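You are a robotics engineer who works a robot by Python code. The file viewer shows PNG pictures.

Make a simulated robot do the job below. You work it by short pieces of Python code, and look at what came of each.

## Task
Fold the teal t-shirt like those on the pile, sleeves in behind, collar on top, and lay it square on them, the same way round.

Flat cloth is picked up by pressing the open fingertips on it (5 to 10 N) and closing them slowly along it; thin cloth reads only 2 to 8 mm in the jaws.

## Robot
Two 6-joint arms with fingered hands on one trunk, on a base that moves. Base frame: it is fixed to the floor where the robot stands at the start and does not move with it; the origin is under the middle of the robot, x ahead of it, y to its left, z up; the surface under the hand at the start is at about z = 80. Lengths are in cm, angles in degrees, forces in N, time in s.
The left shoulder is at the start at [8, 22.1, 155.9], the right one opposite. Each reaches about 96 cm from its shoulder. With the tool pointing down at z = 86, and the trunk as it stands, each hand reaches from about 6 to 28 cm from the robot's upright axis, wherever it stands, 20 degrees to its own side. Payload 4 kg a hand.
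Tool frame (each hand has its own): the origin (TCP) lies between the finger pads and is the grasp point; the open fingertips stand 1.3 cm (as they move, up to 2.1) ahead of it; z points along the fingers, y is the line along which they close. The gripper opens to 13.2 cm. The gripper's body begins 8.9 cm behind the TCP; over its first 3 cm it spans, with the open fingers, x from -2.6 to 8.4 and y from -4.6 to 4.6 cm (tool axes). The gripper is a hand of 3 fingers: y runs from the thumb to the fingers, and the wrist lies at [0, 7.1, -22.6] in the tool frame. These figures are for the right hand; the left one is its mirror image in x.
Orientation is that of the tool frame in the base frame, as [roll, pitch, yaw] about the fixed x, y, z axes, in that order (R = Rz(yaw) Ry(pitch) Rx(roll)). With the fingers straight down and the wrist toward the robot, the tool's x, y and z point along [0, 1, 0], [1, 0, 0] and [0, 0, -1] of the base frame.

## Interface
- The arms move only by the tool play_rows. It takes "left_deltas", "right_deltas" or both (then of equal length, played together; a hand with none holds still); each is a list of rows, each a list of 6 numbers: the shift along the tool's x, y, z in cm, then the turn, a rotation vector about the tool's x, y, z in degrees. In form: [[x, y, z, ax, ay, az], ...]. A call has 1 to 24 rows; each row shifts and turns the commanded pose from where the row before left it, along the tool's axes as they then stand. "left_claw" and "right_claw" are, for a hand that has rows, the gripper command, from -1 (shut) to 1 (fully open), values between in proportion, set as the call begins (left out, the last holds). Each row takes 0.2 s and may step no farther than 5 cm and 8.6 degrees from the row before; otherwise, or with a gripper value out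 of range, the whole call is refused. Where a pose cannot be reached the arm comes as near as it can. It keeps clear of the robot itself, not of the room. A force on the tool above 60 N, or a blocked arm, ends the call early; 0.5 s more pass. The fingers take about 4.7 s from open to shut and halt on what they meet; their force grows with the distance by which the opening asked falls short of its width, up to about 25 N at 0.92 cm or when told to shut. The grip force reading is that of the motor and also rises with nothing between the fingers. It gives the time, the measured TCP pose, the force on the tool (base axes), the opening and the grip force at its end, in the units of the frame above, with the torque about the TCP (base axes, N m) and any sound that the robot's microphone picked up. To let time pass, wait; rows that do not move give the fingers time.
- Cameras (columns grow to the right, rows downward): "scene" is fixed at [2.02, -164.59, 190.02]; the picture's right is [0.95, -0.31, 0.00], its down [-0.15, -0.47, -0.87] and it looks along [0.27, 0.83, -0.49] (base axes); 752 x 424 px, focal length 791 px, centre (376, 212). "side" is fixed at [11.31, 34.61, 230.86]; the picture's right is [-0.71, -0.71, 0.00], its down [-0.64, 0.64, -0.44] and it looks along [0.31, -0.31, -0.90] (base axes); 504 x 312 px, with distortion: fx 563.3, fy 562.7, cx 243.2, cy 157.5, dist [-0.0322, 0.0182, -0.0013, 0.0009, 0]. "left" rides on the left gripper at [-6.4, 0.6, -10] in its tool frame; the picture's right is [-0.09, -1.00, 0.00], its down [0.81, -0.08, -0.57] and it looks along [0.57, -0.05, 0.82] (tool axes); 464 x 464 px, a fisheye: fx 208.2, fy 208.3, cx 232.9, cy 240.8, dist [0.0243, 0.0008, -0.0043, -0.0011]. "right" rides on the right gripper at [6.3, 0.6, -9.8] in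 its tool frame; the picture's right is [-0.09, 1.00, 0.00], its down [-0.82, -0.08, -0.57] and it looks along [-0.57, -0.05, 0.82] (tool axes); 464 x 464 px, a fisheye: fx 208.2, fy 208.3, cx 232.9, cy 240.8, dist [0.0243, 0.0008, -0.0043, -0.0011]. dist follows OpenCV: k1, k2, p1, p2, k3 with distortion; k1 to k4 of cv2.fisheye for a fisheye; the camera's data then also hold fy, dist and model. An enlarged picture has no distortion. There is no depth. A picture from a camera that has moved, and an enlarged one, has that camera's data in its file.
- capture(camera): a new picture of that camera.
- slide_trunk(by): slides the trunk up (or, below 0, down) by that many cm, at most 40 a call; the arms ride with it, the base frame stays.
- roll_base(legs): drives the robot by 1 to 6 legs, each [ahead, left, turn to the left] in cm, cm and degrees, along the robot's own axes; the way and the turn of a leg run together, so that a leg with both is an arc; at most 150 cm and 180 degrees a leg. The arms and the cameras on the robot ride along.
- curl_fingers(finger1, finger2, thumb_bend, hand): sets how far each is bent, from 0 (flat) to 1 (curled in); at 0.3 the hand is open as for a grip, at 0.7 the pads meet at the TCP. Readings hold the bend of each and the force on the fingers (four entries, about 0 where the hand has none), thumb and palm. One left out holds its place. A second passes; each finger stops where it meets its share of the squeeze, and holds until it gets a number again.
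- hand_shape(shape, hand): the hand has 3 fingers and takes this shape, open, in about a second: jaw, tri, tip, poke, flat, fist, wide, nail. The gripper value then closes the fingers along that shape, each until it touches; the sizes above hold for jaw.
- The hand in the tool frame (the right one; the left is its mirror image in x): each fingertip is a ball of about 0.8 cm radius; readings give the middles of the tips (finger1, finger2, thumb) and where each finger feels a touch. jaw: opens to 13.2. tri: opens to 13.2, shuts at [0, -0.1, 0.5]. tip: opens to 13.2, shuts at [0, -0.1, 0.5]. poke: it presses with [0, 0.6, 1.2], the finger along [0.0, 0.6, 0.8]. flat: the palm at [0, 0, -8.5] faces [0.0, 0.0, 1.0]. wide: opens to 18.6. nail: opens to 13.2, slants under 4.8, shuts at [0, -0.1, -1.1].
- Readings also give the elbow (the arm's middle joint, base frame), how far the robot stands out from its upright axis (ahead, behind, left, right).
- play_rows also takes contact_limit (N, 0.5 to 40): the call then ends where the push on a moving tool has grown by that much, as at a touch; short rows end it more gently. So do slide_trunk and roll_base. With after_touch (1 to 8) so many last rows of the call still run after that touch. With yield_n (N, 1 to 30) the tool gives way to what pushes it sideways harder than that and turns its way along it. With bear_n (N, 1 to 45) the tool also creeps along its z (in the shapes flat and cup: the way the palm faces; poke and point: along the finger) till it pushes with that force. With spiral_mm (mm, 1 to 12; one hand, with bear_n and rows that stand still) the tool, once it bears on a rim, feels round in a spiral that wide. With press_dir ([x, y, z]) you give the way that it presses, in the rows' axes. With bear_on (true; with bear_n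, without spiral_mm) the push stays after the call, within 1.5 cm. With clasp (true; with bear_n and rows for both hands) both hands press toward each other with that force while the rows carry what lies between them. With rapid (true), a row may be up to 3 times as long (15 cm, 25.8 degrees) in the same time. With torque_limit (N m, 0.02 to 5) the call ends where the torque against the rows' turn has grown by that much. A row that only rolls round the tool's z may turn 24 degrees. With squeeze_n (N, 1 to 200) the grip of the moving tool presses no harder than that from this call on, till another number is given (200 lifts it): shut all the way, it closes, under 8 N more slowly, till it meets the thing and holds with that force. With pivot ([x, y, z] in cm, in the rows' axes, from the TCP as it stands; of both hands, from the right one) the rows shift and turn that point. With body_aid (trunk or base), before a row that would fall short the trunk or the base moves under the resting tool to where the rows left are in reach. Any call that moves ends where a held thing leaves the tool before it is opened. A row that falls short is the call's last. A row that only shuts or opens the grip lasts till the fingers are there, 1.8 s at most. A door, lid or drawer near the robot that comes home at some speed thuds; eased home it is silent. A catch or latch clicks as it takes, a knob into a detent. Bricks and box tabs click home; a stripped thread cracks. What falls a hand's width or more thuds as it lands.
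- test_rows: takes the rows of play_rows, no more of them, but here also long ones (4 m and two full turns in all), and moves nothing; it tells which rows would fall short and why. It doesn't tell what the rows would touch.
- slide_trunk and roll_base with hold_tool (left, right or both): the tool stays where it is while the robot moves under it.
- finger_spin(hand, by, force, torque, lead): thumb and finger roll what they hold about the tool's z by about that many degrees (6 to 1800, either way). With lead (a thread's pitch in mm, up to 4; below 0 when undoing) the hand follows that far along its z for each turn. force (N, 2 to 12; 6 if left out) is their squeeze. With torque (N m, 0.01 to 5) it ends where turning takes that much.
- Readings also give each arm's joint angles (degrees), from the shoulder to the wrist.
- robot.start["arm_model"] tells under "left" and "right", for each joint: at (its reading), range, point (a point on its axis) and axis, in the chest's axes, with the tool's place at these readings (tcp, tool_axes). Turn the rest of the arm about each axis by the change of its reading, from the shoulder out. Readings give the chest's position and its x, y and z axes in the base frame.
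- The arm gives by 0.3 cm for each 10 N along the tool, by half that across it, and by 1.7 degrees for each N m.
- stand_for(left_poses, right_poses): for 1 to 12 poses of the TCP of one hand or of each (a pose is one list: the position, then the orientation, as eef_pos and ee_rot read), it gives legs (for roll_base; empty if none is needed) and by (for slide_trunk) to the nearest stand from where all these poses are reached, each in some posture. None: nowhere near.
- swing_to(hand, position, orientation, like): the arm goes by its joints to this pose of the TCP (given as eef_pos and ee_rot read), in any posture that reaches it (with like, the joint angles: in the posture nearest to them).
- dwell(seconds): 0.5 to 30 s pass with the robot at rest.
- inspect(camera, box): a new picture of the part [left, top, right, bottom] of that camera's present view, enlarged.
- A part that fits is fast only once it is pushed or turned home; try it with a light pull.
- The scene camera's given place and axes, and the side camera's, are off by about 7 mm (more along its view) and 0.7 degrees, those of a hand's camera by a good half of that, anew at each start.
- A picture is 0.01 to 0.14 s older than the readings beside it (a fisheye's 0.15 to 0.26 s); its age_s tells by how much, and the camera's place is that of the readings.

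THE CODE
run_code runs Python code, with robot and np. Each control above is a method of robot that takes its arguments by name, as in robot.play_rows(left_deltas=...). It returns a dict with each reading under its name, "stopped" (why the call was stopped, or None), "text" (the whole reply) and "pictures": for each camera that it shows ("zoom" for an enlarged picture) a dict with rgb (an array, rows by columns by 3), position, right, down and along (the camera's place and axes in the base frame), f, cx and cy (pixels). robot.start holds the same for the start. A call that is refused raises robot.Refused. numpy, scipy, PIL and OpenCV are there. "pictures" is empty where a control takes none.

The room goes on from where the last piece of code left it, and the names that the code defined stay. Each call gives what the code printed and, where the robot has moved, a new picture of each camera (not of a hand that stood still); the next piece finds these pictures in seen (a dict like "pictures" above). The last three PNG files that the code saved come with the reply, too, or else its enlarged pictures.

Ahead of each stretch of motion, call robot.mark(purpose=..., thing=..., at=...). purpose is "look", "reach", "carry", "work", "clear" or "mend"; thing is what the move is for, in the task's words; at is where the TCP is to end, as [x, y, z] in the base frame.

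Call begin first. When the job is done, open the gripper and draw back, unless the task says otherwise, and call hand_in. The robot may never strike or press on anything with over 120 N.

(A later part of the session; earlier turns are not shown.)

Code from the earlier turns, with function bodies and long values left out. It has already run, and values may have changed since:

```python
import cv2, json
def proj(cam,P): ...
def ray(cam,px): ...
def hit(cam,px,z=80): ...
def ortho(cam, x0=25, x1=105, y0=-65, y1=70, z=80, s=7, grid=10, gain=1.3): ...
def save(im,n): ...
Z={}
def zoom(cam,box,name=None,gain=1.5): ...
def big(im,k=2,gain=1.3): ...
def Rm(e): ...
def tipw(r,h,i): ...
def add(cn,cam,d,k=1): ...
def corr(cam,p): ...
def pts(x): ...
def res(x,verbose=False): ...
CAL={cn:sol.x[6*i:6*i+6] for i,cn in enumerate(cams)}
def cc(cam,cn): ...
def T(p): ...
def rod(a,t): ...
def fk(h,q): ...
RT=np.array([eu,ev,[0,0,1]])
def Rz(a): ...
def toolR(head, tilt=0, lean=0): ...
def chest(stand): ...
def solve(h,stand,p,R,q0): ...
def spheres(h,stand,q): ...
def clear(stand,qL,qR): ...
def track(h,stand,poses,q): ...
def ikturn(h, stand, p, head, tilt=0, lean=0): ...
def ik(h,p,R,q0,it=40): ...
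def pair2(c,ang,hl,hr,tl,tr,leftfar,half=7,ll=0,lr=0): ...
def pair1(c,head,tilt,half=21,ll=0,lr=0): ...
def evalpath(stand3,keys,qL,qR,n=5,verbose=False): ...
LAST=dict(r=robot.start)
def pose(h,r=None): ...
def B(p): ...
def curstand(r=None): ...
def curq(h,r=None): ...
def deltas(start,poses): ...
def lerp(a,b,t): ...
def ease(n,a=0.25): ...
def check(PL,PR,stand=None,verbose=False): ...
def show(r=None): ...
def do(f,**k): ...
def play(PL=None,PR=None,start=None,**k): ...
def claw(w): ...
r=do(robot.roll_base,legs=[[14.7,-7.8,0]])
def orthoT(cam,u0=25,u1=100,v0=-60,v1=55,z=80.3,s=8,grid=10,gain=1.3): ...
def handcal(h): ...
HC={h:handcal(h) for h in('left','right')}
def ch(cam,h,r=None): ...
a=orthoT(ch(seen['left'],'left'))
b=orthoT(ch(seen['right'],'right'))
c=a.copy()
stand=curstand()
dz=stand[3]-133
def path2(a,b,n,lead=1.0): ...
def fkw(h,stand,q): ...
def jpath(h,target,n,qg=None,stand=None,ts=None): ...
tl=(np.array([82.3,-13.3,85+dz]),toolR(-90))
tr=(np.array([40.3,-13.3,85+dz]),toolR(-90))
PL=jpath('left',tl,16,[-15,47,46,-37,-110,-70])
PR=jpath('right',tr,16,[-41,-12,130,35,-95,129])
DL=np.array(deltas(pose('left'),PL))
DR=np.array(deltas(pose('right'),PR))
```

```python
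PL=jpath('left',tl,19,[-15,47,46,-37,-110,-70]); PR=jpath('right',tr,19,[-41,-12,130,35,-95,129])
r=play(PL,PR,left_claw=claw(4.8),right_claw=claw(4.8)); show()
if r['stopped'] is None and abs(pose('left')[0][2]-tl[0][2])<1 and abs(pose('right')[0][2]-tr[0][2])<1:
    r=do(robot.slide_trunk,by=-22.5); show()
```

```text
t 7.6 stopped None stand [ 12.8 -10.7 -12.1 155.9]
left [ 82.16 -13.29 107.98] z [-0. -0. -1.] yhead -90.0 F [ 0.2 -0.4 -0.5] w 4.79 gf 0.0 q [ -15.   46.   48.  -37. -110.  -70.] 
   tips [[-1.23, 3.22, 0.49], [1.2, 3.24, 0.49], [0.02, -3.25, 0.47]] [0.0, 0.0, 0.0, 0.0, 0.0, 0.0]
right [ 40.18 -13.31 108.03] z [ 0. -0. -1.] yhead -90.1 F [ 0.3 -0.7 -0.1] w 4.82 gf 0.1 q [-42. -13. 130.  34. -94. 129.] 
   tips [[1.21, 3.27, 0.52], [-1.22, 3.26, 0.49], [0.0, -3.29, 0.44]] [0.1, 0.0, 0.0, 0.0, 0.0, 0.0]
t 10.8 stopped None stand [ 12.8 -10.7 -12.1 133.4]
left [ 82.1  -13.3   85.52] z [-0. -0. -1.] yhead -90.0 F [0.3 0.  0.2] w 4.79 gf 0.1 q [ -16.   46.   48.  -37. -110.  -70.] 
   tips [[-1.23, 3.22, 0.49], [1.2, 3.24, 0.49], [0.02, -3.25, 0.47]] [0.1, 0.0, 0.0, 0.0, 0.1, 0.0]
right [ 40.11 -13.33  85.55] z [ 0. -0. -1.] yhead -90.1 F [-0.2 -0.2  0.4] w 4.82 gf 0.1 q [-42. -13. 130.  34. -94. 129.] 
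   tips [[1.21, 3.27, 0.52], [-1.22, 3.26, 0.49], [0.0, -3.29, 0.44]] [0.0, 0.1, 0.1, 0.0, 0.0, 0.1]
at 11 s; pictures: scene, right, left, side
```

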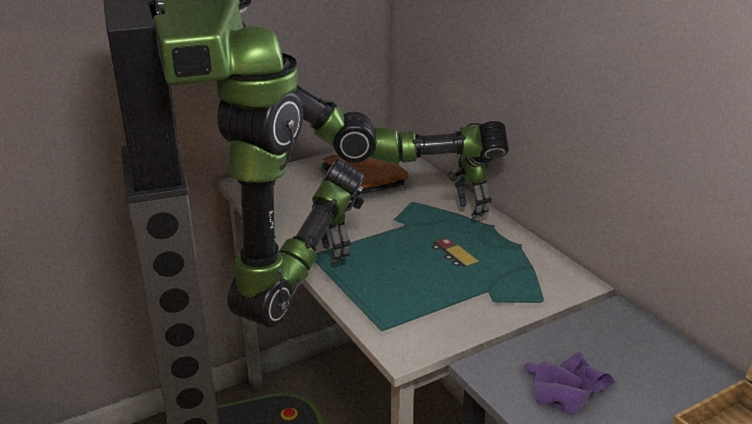

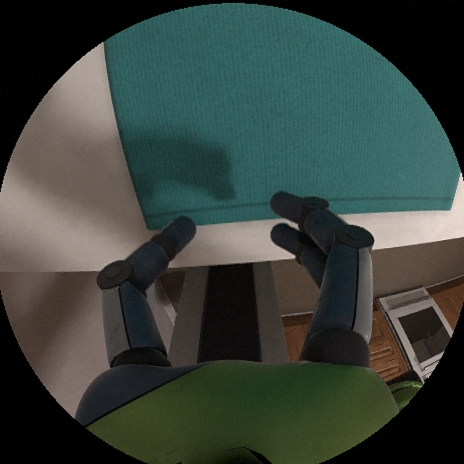

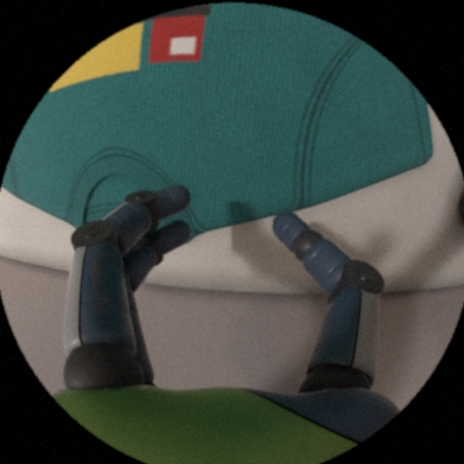

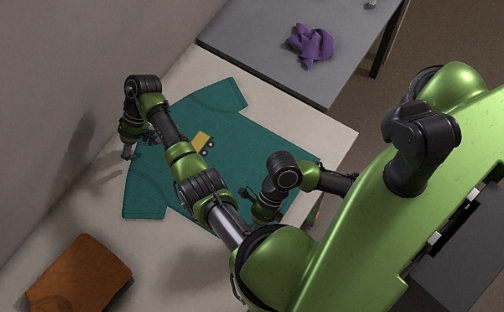

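```python
def tipsT(h,r=None):
    r=r or LAST['r']; p,R=pose(h,r); return [p+R@np.array(t) for t in r[h+'_fingertips']]
def near(h,cam=None,half=(12,16),z=80.3,s=20,gain=1.5):
    p,_=pose(h); u0,u1,v0,v1=round(p[0])-half[0],round(p[0])+half[0],round(p[1])-half[1],round(p[1])+half[1]
    im=orthoT(ch(cam or seen[h],h),u0,u1,v0,v1,z,s,5,gain)
    for t in tipsT(h): cv2.circle(im,(int((v1-t[1])*s),int((u1-t[0])*s)),int(.8*s),(255,0,0),1)
    return im
save(near('left'),'za.png'); save(near('right'),'zb.png')
```

```text
at 11 s; pictures: za.png, zb.png
```

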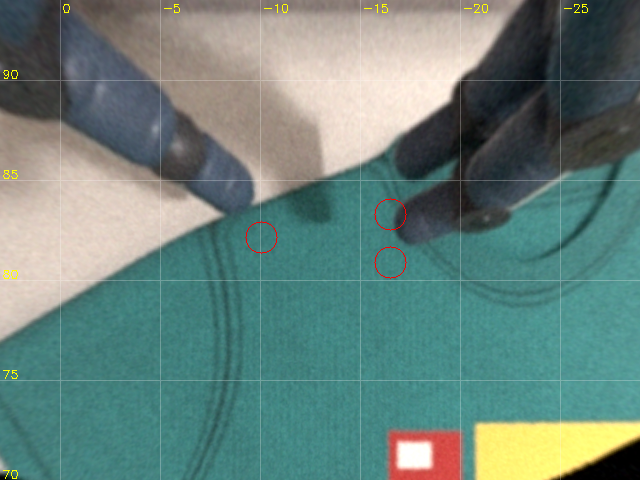

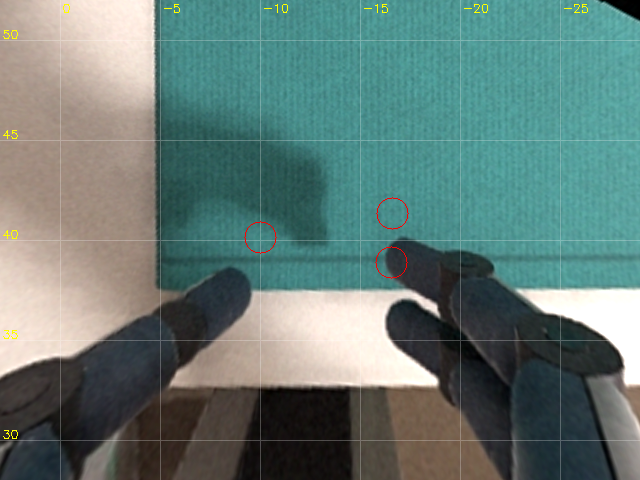

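```python
def line(a,b,n): return [lerp(a,b,t) for t in ease(n)]
gl=(np.array([81.8,-13.3,82.0]),toolR(-90)); gr=(np.array([40.2,-13.3,82.0]),toolR(-90))
r=play(line(pose('left'),gl,5),line(pose('right'),gr,5)); 
zero=[[0]*6]
r=do(robot.play_rows,left_deltas=zero*6,right_deltas=zero*6,bear_n=8); show(); print(r['text'][:400])
```

```text
t 14.0 stopped None stand [ 12.8 -10.7 -12.1 133.4]
left [ 81.83 -13.32  81.63] z [ 0. -0. -1.] yhead -90.0 F [-0.6  0.   9.3] w 4.68 gf 0.0 q [ -16.   46.   40.  -36. -104.  -66.] 
   tips [[-1.23, 3.22, 0.49], [1.2, 3.24, 0.49], [0.02, -3.25, 0.47]] [0.0, 0.0, 0.0, 0.0, 0.0, 0.0]
right [ 40.2  -13.23  81.58] z [-0.  0. -1.] yhead -90.1 F [ 0.1 -1.6  8.6] w 4.79 gf 0.1 q [-42. -14. 124.  34. -88. 125.] 
   tips [[1.21, 3.27, 0.52], [-1.22, 3.26, 0.49], [0.0, -3.29, 0.44]] [0.1, 0.0, 0.0, 0.1, 0.1, 0.0]
time_s: 14.0
left_eef_pos: [82.8, 4.13, 81.63]
left_ee_rot: [179.8, 0.0, 12.1]
left_ft_force: [-0.6, -0.1, 9.3]
left_mean force: [-0.4, -0.33, 6.28]
left_moment: [0.03, 0.04, 0.01]
left_gripper_width: 4.68
left_gripper_force: 0.0
left_shape: jaw
left_bend: [0.56, 0.56, 0.56]
left_finger forces: [0.0, 0.0, 0.0, 0.0, 0.0, 0.0]
left_fingertips: [[-1.23, 3.22, 0.49], [1.2, 3.24, 0.49], [0.02, -3.25, 0
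at 14 s; pictures: scene, right, left, side
```

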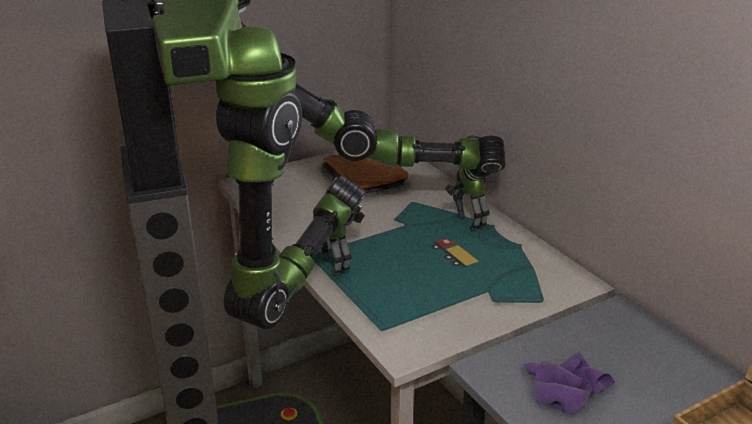

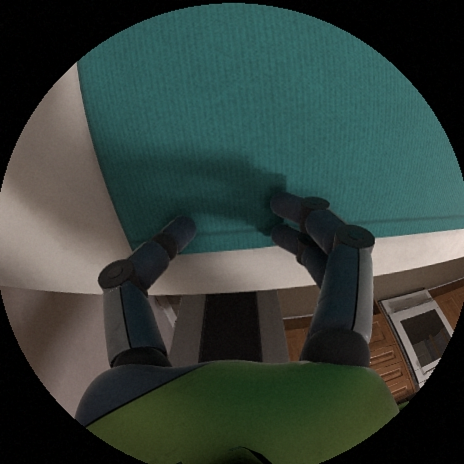

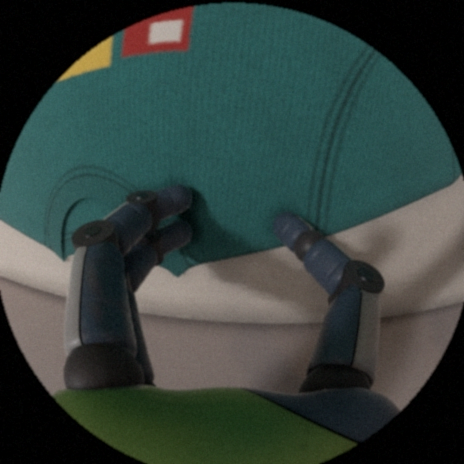

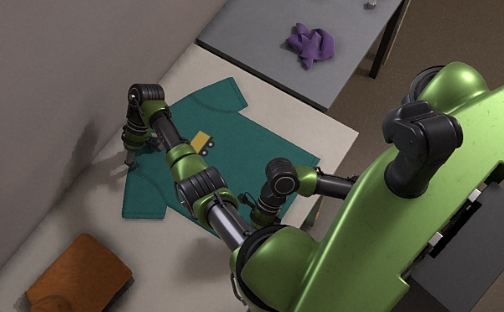

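```python
r=do(robot.play_rows,left_deltas=zero*11,right_deltas=zero*11,left_claw=-1,right_claw=-1,bear_n=8); show()
Z['a']=zoom('right',[150,150,320,300],'za.png',2.0); Z['b']=zoom('left',[150,150,320,300],'zb.png',2.0); Z['c']=zoom('scene',[295,215,415,295],'zc.png',2.0)
```

```text
t 19.3 stopped None stand [ 12.8 -10.7 -12.1 133.4]
left [ 81.87 -13.4   81.61] z [ 0. -0. -1.] yhead -90.0 F [-0.4 -0.1  8.9] w 0.0 gf 24.9 q [ -16.   47.   39.  -36. -104.  -66.] 
   tips [[-1.08, 0.72, 0.46], [1.09, 0.52, 0.52], [-0.02, -1.09, 0.42]] [0.1, 0.0, 0.0, 0.0, 0.0, 0.0]
right [ 40.25 -13.27  81.53] z [-0.  0. -1.] yhead -90.1 F [ 0.7 -1.3  7.6] w 0.0 gf 24.5 q [-41. -14. 124.  34. -88. 125.] 
   tips [[1.22, 0.55, 0.51], [-1.13, 0.69, 0.48], [0.04, -0.7, 0.35]] [0.0, 0.0, 0.0, 0.1, 0.0, 0.1]
at 19 s; pictures: scene, right, left, side, za.png, zb.png, zc.png
```

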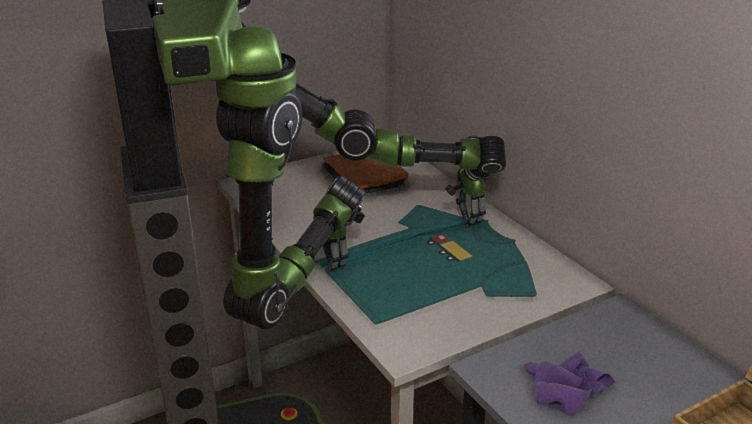

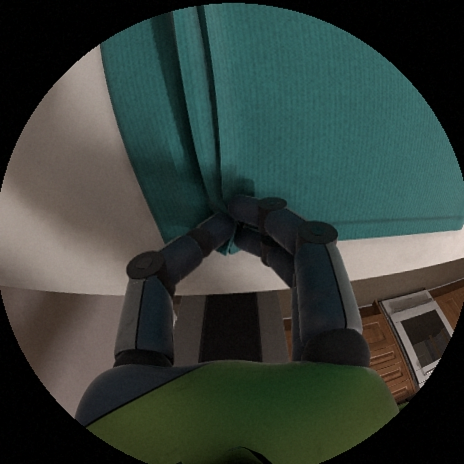

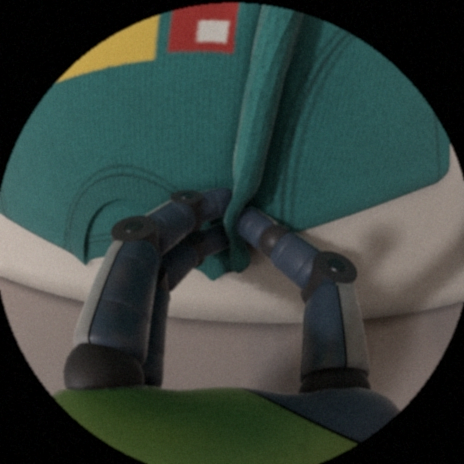

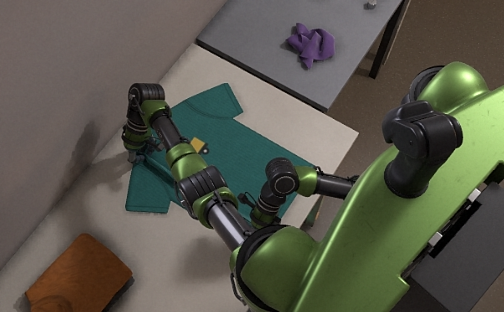

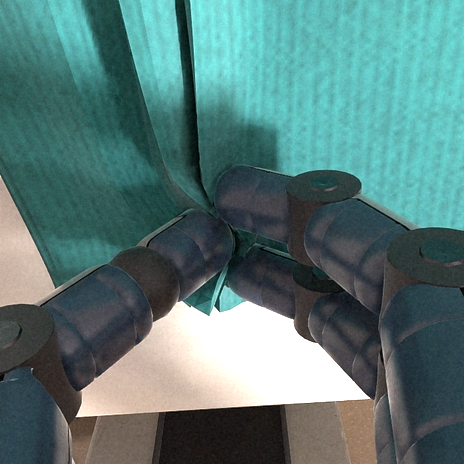

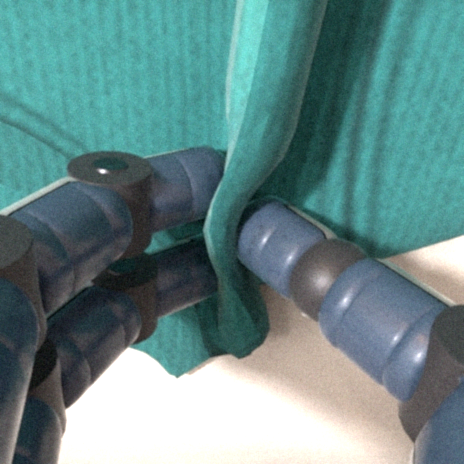

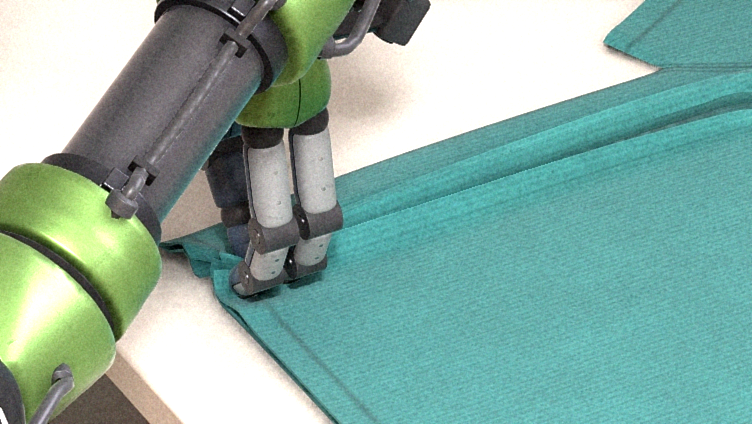

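```python
robot.mark(purpose='work',thing='teal t-shirt, lift it by the fold line',at=B([81.8,-13.3,106]))
r=do(robot.slide_trunk,by=8); show()
Z['a']=zoom('right',[130,130,340,320],'za.png',2.0); Z['b']=zoom('left',[130,130,340,320],'zb.png',2.0); Z['c']=zoom('scene',[295,190,475,310],'zc.png',2.0)
```

```text
t 20.9 stopped None stand [ 12.8 -10.7 -12.1 141.3]
left [ 81.82 -13.34  89.15] z [-0. -0. -1.] yhead -90.0 F [-0.5 -0.4 -0.4] w 0.0 gf 25.1 q [ -16.   46.   39.  -36. -104.  -65.] 
   tips [[-1.08, 0.72, 0.46], [1.09, 0.52, 0.52], [-0.02, -1.09, 0.42]] [0.1, 0.1, 0.0, 0.1, 0.0, 0.0]
right [ 40.23 -13.27  89.24] z [-0.01  0.   -1.  ] yhead -90.1 F [ 0.4 -0.5 -0.3] w 0.0 gf 24.8 q [-42. -15. 124.  34. -88. 125.] 
   tips [[1.22, 0.55, 0.51], [-1.13, 0.69, 0.48], [0.04, -0.7, 0.35]] [0.1, 0.0, 0.0, 0.1, 0.1, 0.0]
at 21 s; pictures: scene, right, left, side, za.png, zb.png, zc.png
```

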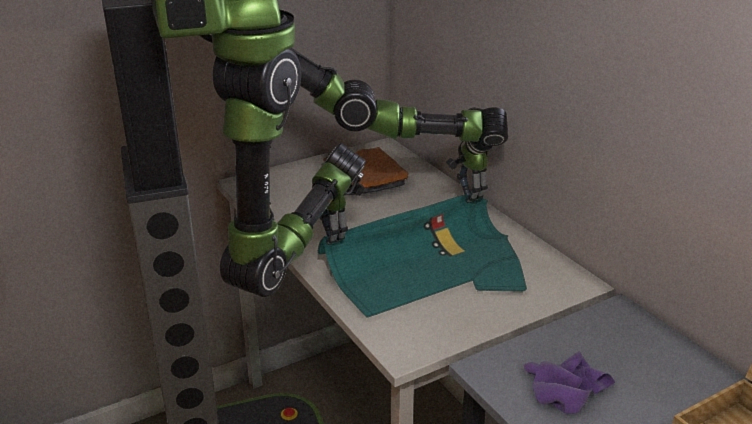

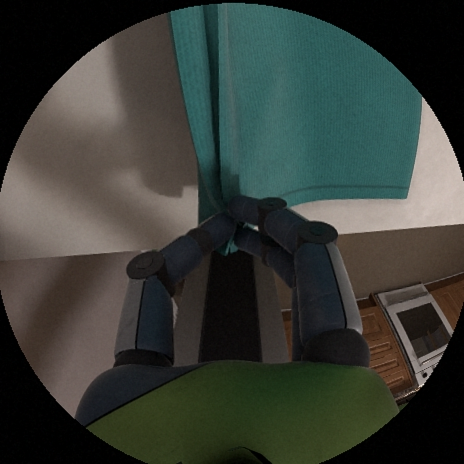

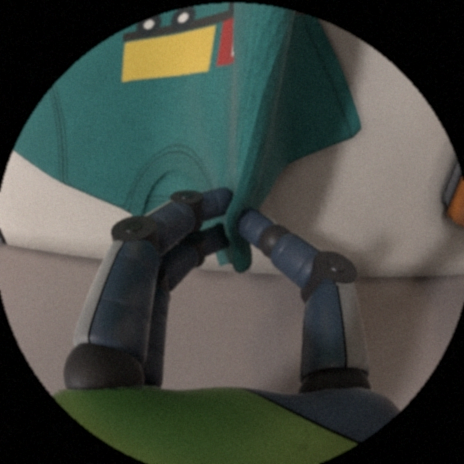

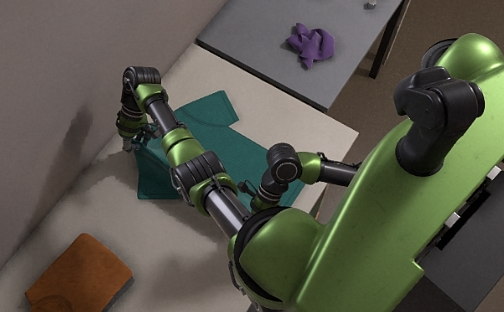

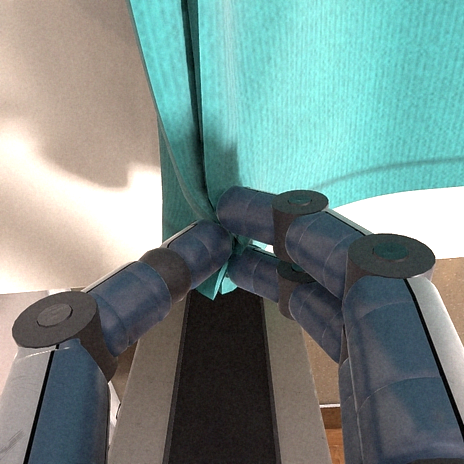

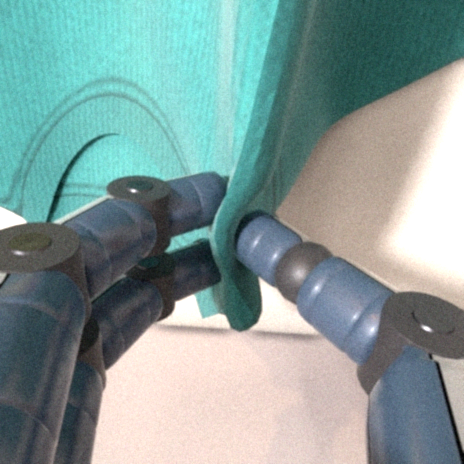

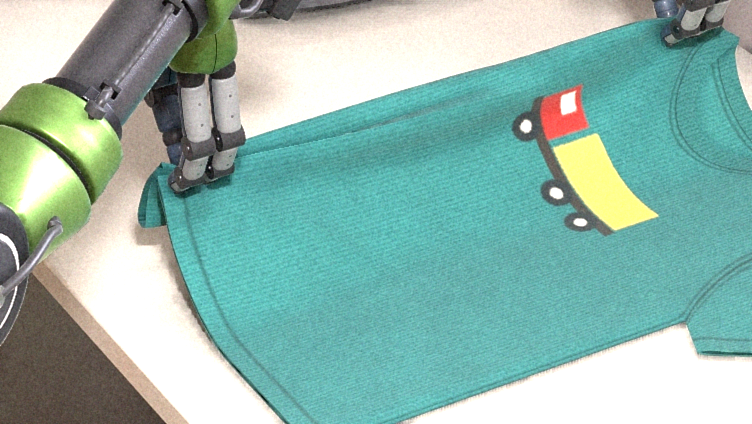

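```python
from scipy.interpolate import PchipInterpolator
r=do(robot.slide_trunk,by=16.5); show()
HALF=20.8
def keypath(keys,n,ts=None,a=0.25):
    K=np.array([list(k)+[0]*(7-len(k)) for k in keys],float)
    w=np.array([1,1,1,.5,.4,.3,.3]); s=np.r_[0,np.cumsum(np.linalg.norm(np.diff(K,axis=0)*w,axis=1))]; s/=s[-1]
    f=PchipInterpolator(s,K); V=f(ease(n,a) if ts is None else ts)
    P=[pair1(v[:3],v[3],v[4],HALF,v[5],v[6]) for v in V]
    return [p[0] for p in P],[p[1] for p in P]
c0=(pose('left')[0]+pose('right')[0])/2
keys=[[*c0,-90,0],[62,-13.4,106,-76,17,0,4],[63,-14,107.5,-60,38,0,8],[63,-15,110.5,-43,55,0,6],[62.5,-16,114.5,-24,66],[61.5,-17,118.5,-4.7,70]]
PL,PR=keypath(keys,24)
print(check(PL,PR))
DL=np.array(deltas(pose('left'),PL)); DR=np.array(deltas(pose('right'),PR))
print([np.linalg.norm(D[:,s],axis=1).max() for D in(DL,DR) for s in(slice(0,3),slice(3,6))])
print(robot.test_rows(left_deltas=DL.tolist(),right_deltas=DR.tolist())['text'])
```

```text
t 23.7 stopped None stand [ 12.8 -10.7 -12.1 157.8]
left [ 81.78 -13.33 105.58] z [-0. -0. -1.] yhead -90.0 F [-0.1 -0.5 -1. ] w 0.0 gf 25.4 q [ -16.   46.   40.  -36. -104.  -65.] 
   tips [[-1.08, 0.72, 0.46], [1.09, 0.52, 0.52], [-0.02, -1.09, 0.42]] [0.0, 0.0, 0.0, 0.0, 0.0, 0.1]
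right [ 40.22 -13.23 105.65] z [-0.01  0.   -1.  ] yhead -90.1 F [ 0.4  0.  -0.5] w 0.0 gf 25.1 q [-42. -15. 124.  34. -87. 125.] 
   tips [[1.22, 0.55, 0.51], [-1.13, 0.69, 0.48], [0.04, -0.7, 0.35]] [0.0, 0.2, 0.1, 0.0, 0.0, 0.1]
margin 7 self 7.4 wall 5.2 table 30.2 err 0.0
[np.float64(2.260561795218171), np.float64(6.795370404915393), np.float64(2.1628337199146865), np.float64(7.239239687287609)]
every row is in reach
left fingertips at the last pose, as now bent (base frame): [[61.9, 15.8, 119.0], [61.5, 18.2, 118.8], [61.0, 16.9, 117.3]]
right fingertips at the last pose, as now bent (base frame): [[66.9, -23.1, 119.0], [67.3, -25.5, 119.1], [66.5, -24.4, 117.9]]
at 24 s; pictures: scene, right, left, side
```

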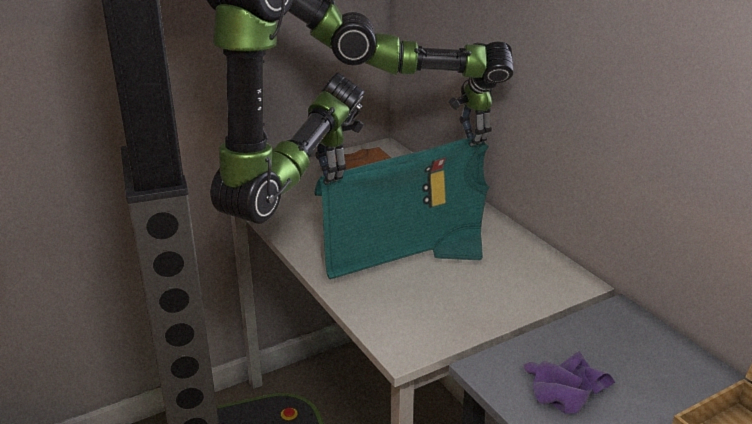

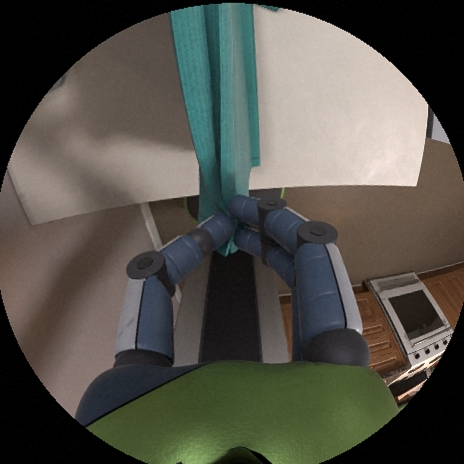

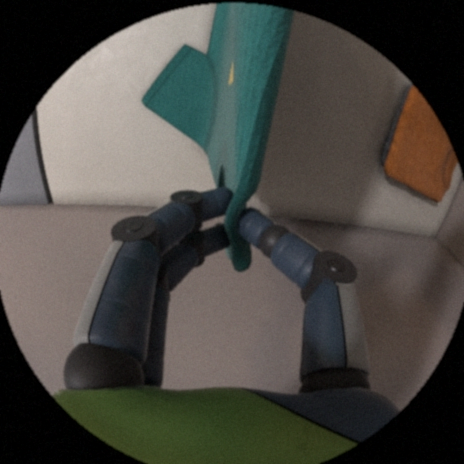

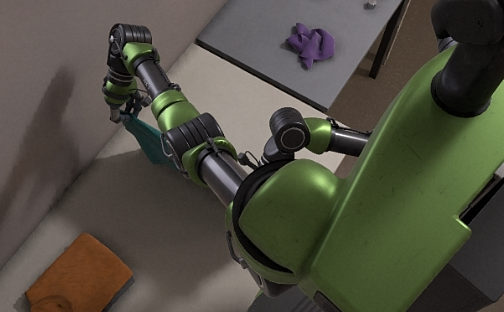

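```python
keys=[[*c0,-90,0],[62,-13.4,106,-76,17,0,4],[63,-14,107.5,-60,38,0,8],[63,-15,110.5,-43,55,0,6],[62,-16,114.5,-24,66],[60.5,-17,118,-4.7,70]]
PL,PR=keypath(keys,24); print(check(PL,PR))
robot.mark(purpose='work',thing='teal t-shirt, turn it to lie like the pile',at=B(PL[-1][0]))
r=play(PL,PR); show()
Z['c']=zoom('scene',[330,90,560,320],'zc.png',1.7)
```

```text
margin 7 self 7.4 wall 5.2 table 30.2 err 0.0
t 30.3 stopped None stand [ 12.8 -10.7 -12.1 157.8]
left [ 62.2    3.7  117.93] z [ 0.94 -0.08 -0.34] yhead -4.9 F [-2.   2.7 -1.5] w 0.0 gf 25.1 q [ -0. -29. 140.  -4. -82.   7.] 
   tips [[-1.25, 0.67, 0.56], [1.09, 0.52, 0.52], [0.09, -0.94, 0.26]] [0.0, 0.0, 0.0, 0.0, 0.0, 0.0]
right [ 58.78 -37.71 118.17] z [ 0.94 -0.07 -0.34] yhead -4.5 F [-0.6  3.   1.6] w 0.0 gf 24.6 q [ -7. -19. 134.   0. -86.  -1.] 
   tips [[1.22, 0.55, 0.51], [-1.13, 0.69, 0.48], [0.04, -0.7, 0.35]] [0.0, 0.1, 0.0, 0.0, 0.1, 0.0]
at 30 s; pictures: scene, right, left, side, zc.png
```

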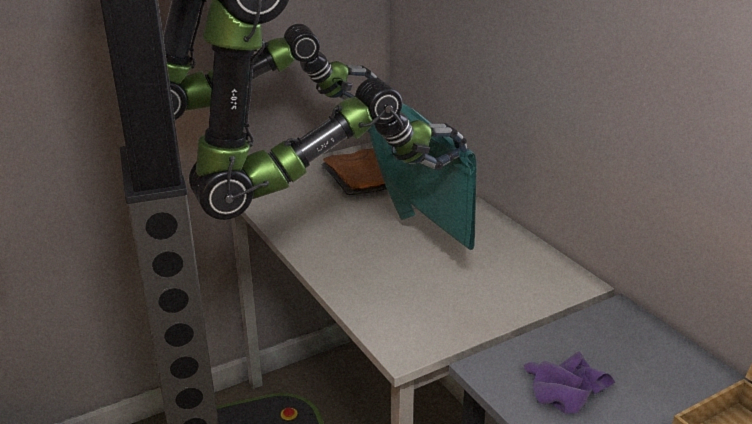

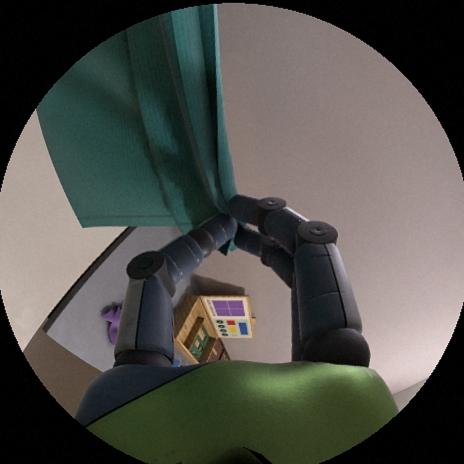

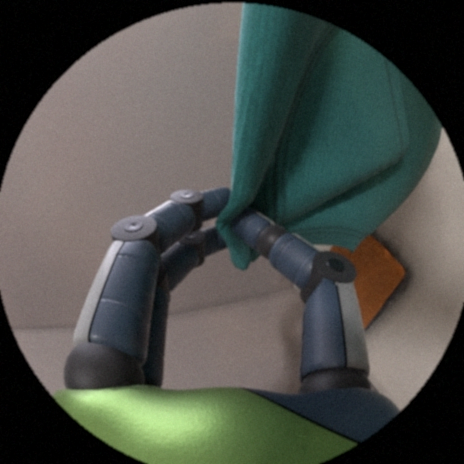

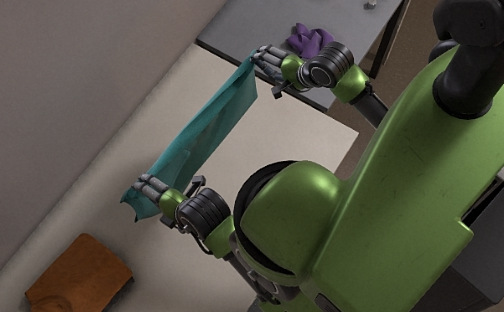

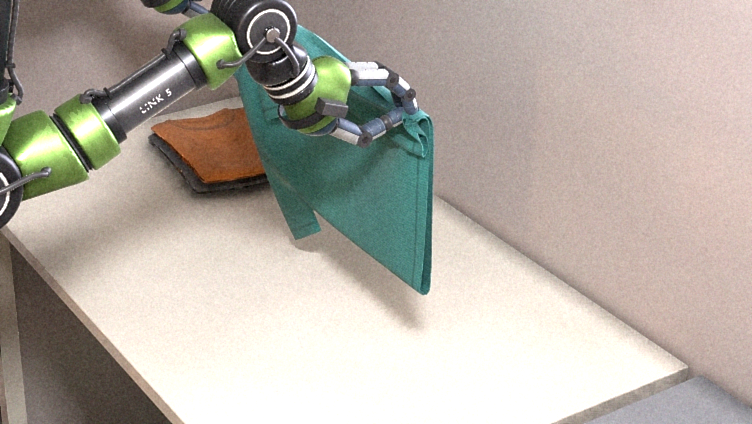

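```python
def camT(cam):
    c=dict(cam)
    for k in('position','right','down','along'): c[k]=RT@np.asarray(cam[k])
    return c
def atV(cam,px,V):
    d=ray(cam,px); p=cam['position']; return p+d*(V-p[1])/d[1]
def tri(*a):
    A=np.zeros((3,3)); b=np.zeros(3)
    for cam,px in a:
        d=ray(cam,px); M=np.eye(3)-np.outer(d,d); A+=M; b+=M@cam['position']
    X=np.linalg.solve(A,b)
    return X.round(2),[round(float(np.linalg.norm(np.cross(X-c['position'],ray(c,px)))),2) for c,px in a]
c=camT(cc(Z['c'],'scene'))
print(atV(c,(296,240),-2.3),atV(c,(320,231),-12.6),atV(c,(427,295),-40.3),atV(c,(422,157),-40.3),atV(c,(430,118),-40.3))
print(tri((c,(427,295)),(camT(ch(seen['right'],'right')),(81,227))))
Z['d']=zoom('side',[100,40,300,240],'za.png',1.7)
Z['e']=zoom('scene',[370,140,500,260],'zb.png',1.9)
```

```text
[67.10069599 -2.3        80.52998286] [ 64.62775573 -12.6         87.88183302] [ 62.49938774 -40.3         93.01283682] [ 60.58539507 -40.3        112.65410235] [ 61.43535604 -40.3        117.45793311]
(array([ 61.01, -41.72,  94.08]), [0.36, 0.36])
at 30 s; pictures: za.png, zb.png
```

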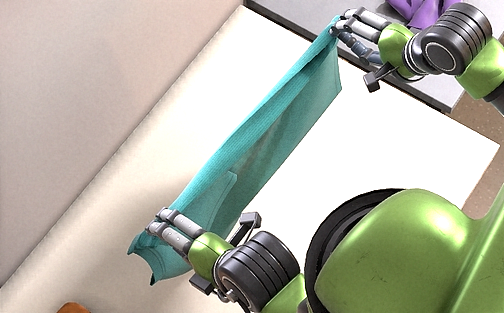

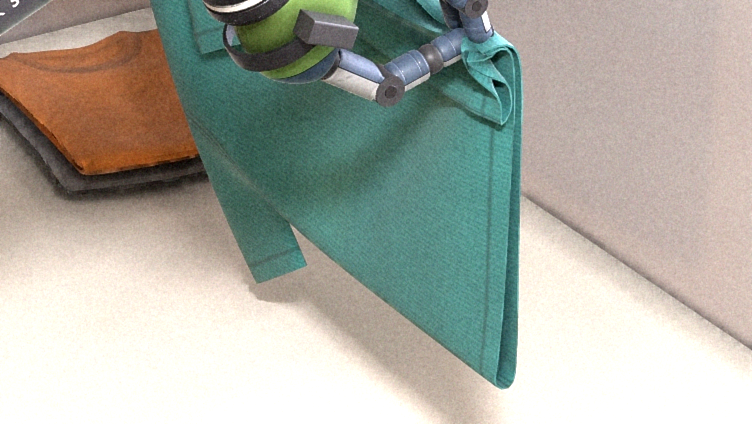

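```python
HD=-4.7; eq=np.array([np.cos(np.radians(HD)),np.sin(np.radians(HD)),0]); es=np.array([-eq[1],eq[0],0]); ez=np.array([0,0,1.])
C0=np.array([60.5,-17,0.])
def K(q,z,tilt): return [*(C0+q*eq+z*ez),HD,tilt]
keys=[K(0,118,70),K(10.5,107.5,58),K(21,97.3,45)]
PL,PR=keypath(keys,22); print(check(PL,PR))
robot.mark(purpose='work',thing='teal t-shirt, lay the second sleeve and side under',at=B(PL[-1][0]))
r=play(PL,PR); show()
Z['c']=zoom('scene',[380,150,580,320],'zc.png',1.7)
save(orthoT(cc(seen['side'],'side'),45,100,-55,25,80.4,11,5),'za.png')
save(orthoT(cc(seen['scene'],'scene'),45,100,-55,25,80.4,11,5),'zb.png')
```

```text
margin 8 self 23.8 wall 8.1 table 28.8 err 0.0
t 36.1 stopped None stand [ 12.8 -10.7 -12.1 157.8]
left [83.25  2.14 97.33] z [ 0.71 -0.05 -0.7 ] yhead -4.8 F [-1.7  0.8 -0.1] w 0.03 gf 24.8 q [  4.  14.  76.  -1. -84.   3.] 
   tips [[-1.27, 0.73, 0.44], [1.09, 0.52, 0.52], [0.09, -0.94, 0.26]] [0.0, 0.0, 0.1, 0.0, 0.0, 0.0]
right [ 79.84 -39.41  97.31] z [ 0.71 -0.06 -0.71] yhead -4.6 F [-0.4  2.4  1.4] w 0.0 gf 25.0 q [ -7.  24.  60.   0. -80.  -0.] 
   tips [[1.22, 0.55, 0.51], [-1.13, 0.69, 0.48], [0.04, -0.7, 0.35]] [0.0, 0.0, 0.1, 0.0, 0.0, 0.1]
at 36 s; pictures: scene, right, left, side, zc.png, za.png, zb.png
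```

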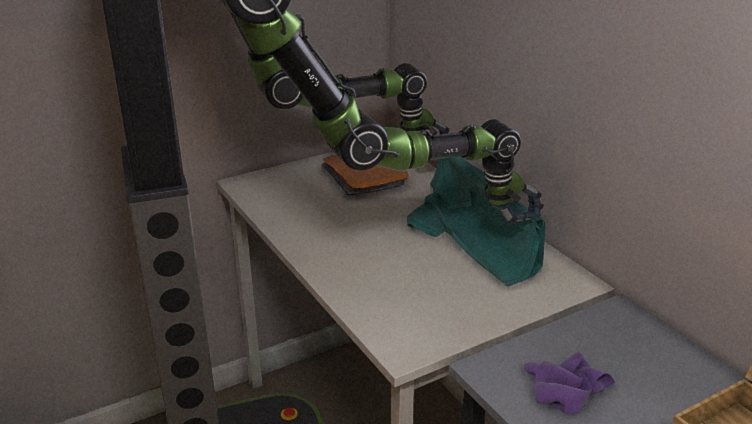

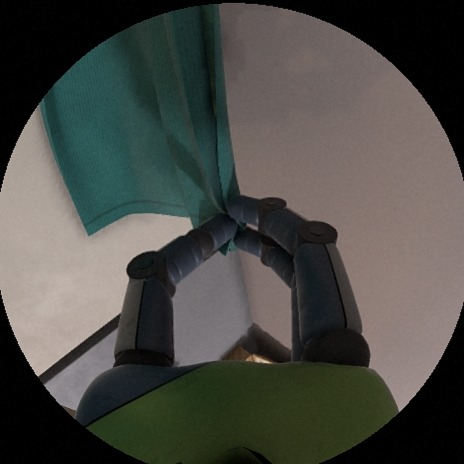

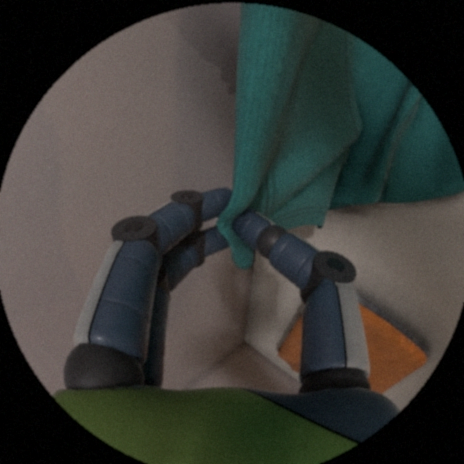

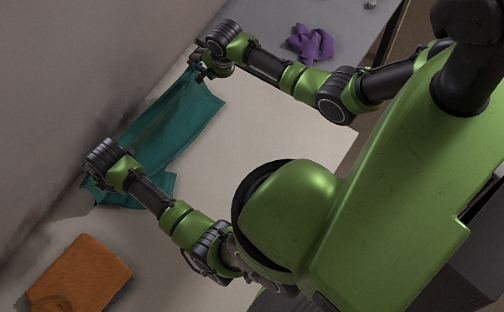

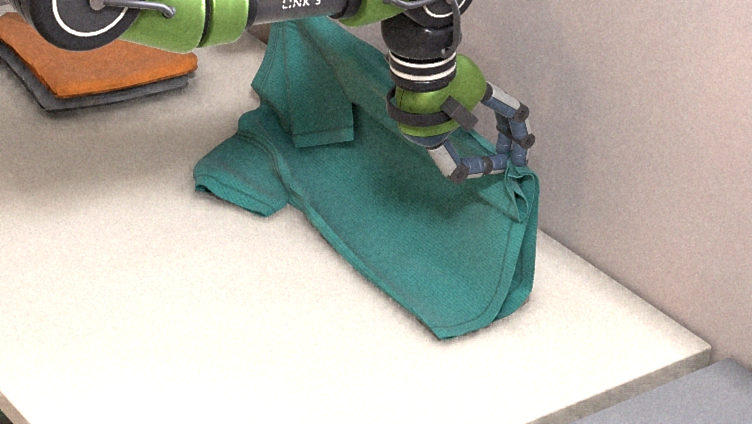

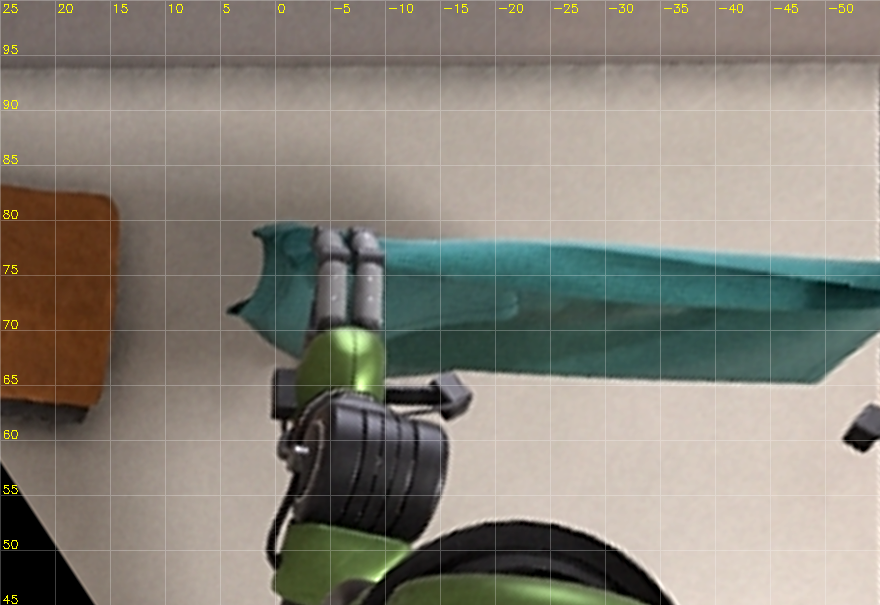

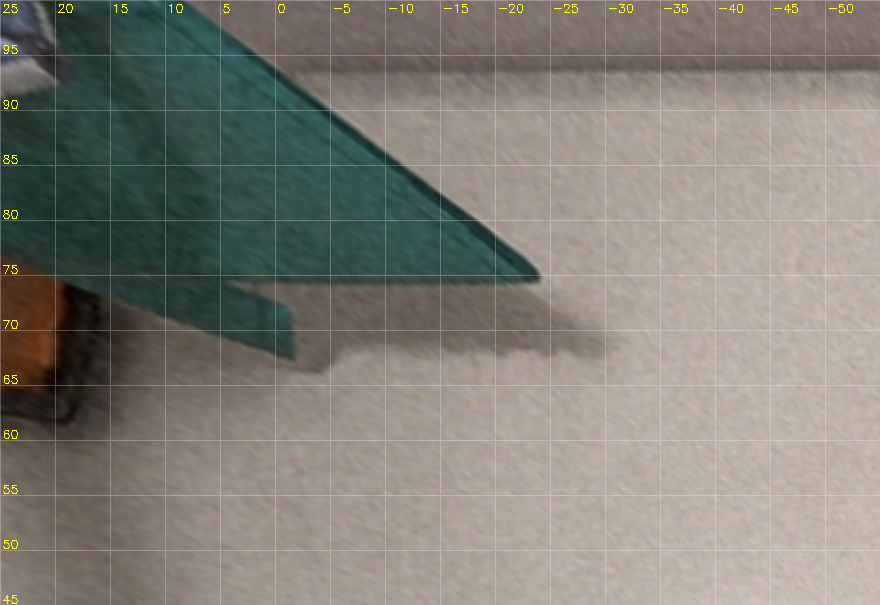

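```python
Z['c']=zoom('scene',[400,165,500,245],'zc.png',2.2)
Z['d']=zoom('side',[70,130,200,230],'za.png',2.0)
Z['e']=zoom('left',[250,100,464,300],'zb.png',2.2)
c=camT(cc(Z['c'],'scene'))
print(hit(camT(ch(seen['right'],'right')),(89,236),80.4), hit(camT(cc(seen['side'],'side')),(225,102),80.4), hit(camT(cc(seen['scene'],'scene')),(508,286),80.4))
```

```text
[ 71.93219071 -42.02990633  80.4       ] [ 72.37986577 -42.05193245  80.4       ] [ 72.50756386 -41.93792722  80.4       ]
at 36 s; pictures: zc.png, za.png, zb.png
```

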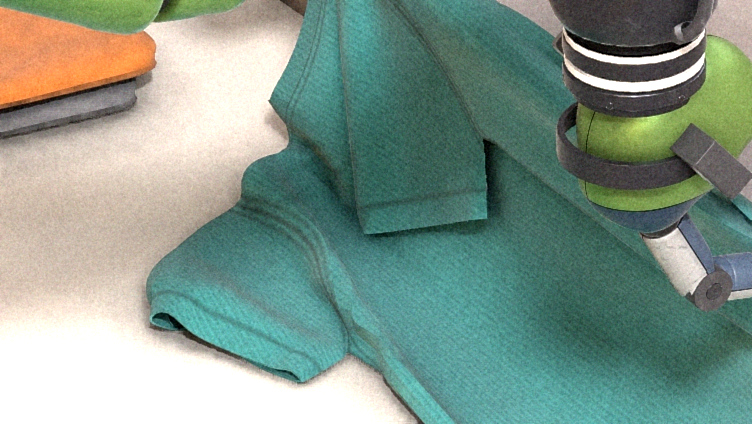

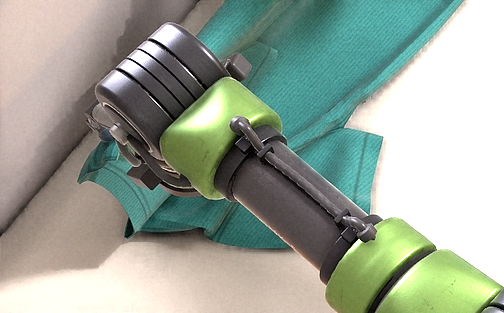

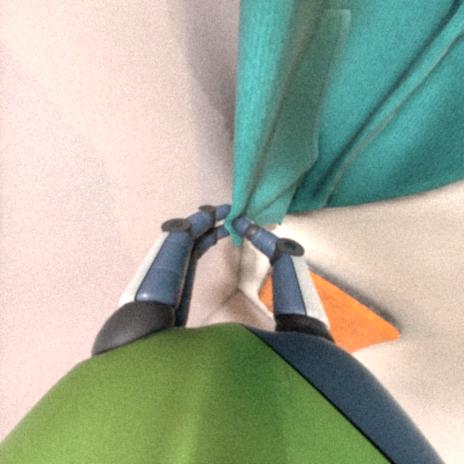

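```python
a=orthoT(cc(seen['side'],'side'),55,97,-50,20,80.5,13,5,1.7)
b=orthoT(cc(Z['c'],'scene'),55,97,-50,20,80.5,13,5,1.9)
save(a,'za.png'); save(b,'zb.png')
a=orthoT(ch(seen['left'],'left'),55,97,-50,20,80.5,13,5,1.9); b=orthoT(ch(seen['right'],'right'),55,97,-50,20,80.5,13,5,1.9)
a[:,int(40*13):]=b[:,int(40*13):]; save(a,'zc.png')
def QS(p): d=np.asarray(p)-C0; return np.array([d@eq,d@es,d[2]]).round(1)
for n,px in dict(sltip=(152,325),sllow=(303,383),armpit=(350,355),side=(420,420),shseam=(243,197)).items(): print(n,hit(c,px,80.5).round(1),QS(hit(c,px,80.5)))
print('hem',QS([72.3,-42,80.4]))
cs=camT(cc(Z['d'],'side'))
print('collar B peak',QS(tri((c,(271,100)),(cs,(127,237)))[0]),tri((c,(271,100)),(cs,(127,237))))
print('sleeve A low corner',QS(tri((c,(487,218)),(cs,(278,50)))[0]),tri((c,(487,218)),(cs,(278,50))))
```

```text
sltip [66.8 -5.9 80.5] [ 5.4 11.6 80.5]
sllow [ 70.2 -14.6  80.5] [ 9.5  3.2 80.5]
armpit [ 73.8 -13.6  80.5] [12.9  4.5 80.5]
side [ 73.2 -20.5  80.5] [12.9 -2.4 80.5]
shseam [78.2  3.  80.5] [16.  21.3 80.5]
hem [ 13.8 -23.9  80.4]
collar B peak [20.2 26.  83.2] (array([82.8 ,  7.24, 83.23]), [0.02, 0.02])
sleeve A low corner [20.8  4.7 86.4] (array([ 81.62, -14.04,  86.35]), [0.01, 0.01])
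at 36 s; pictures: za.png, zb.png, zc.png
```

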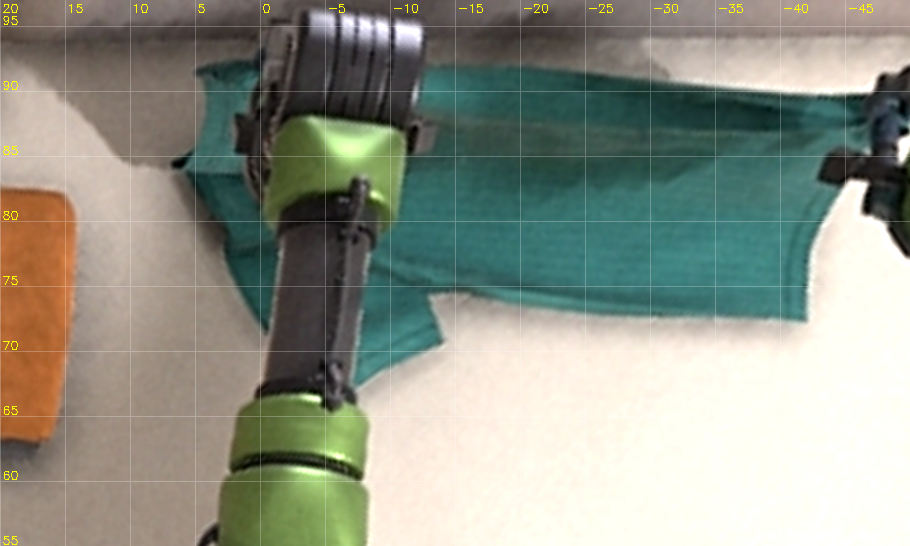

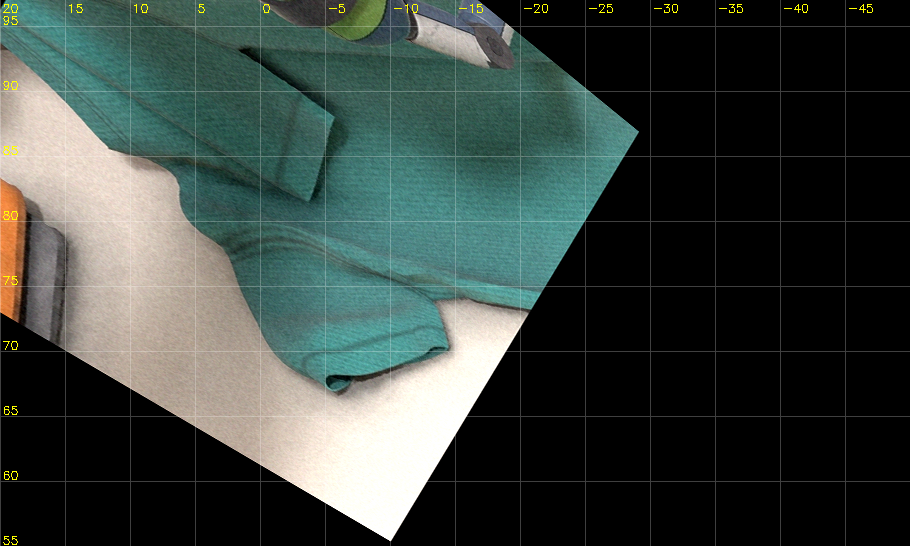

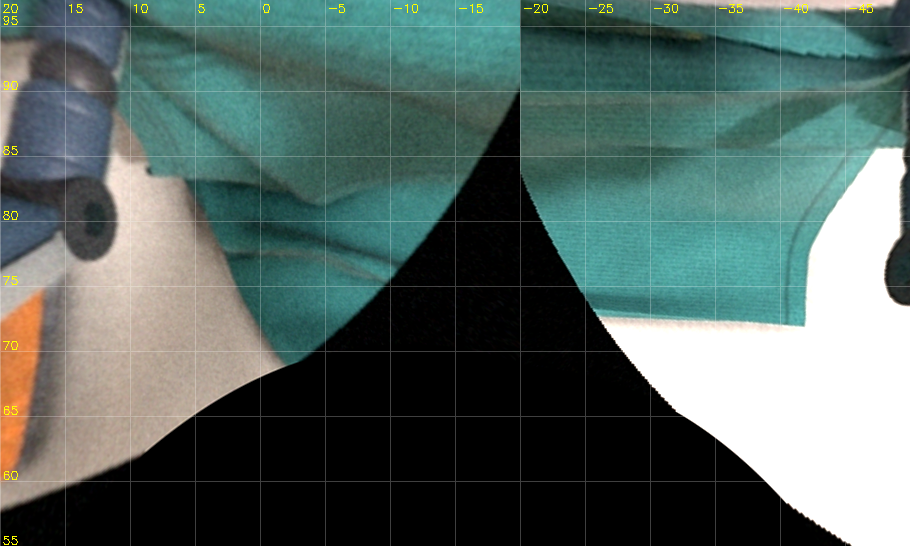

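```python
def intool(h,px,x,cam=None):
    c=camT(ch(cam or seen[h],h)); p,R=pose(h); o=R.T@(c['position']-p); d=R.T@ray(c,px); return (o+d*(x-o[0])/d[0]).round(2)
print(intool('right',(147,265),1.0),intool('right',(203,238),0.9),intool('right',(317,233),2.2),intool('right',(271,204),2.1))
keys=[K(21,97.3,45),K(17.3,95.7,45),K(12,90.6,44),K(7.6,85.9,42),K(5.2,83.6,40)]
PL,PR=keypath(keys,24); print(check(PL,PR))
```

```text
[ 1.   -3.83 -4.17] [ 0.9  -1.48 -2.22] [ 2.2   3.35 -4.44] [ 2.1   2.01 -1.49]
margin 31 self 23.8 wall 8.4 table 15.9 err 0.0
at 36 s; pictures: none, as the robot has not moved
```

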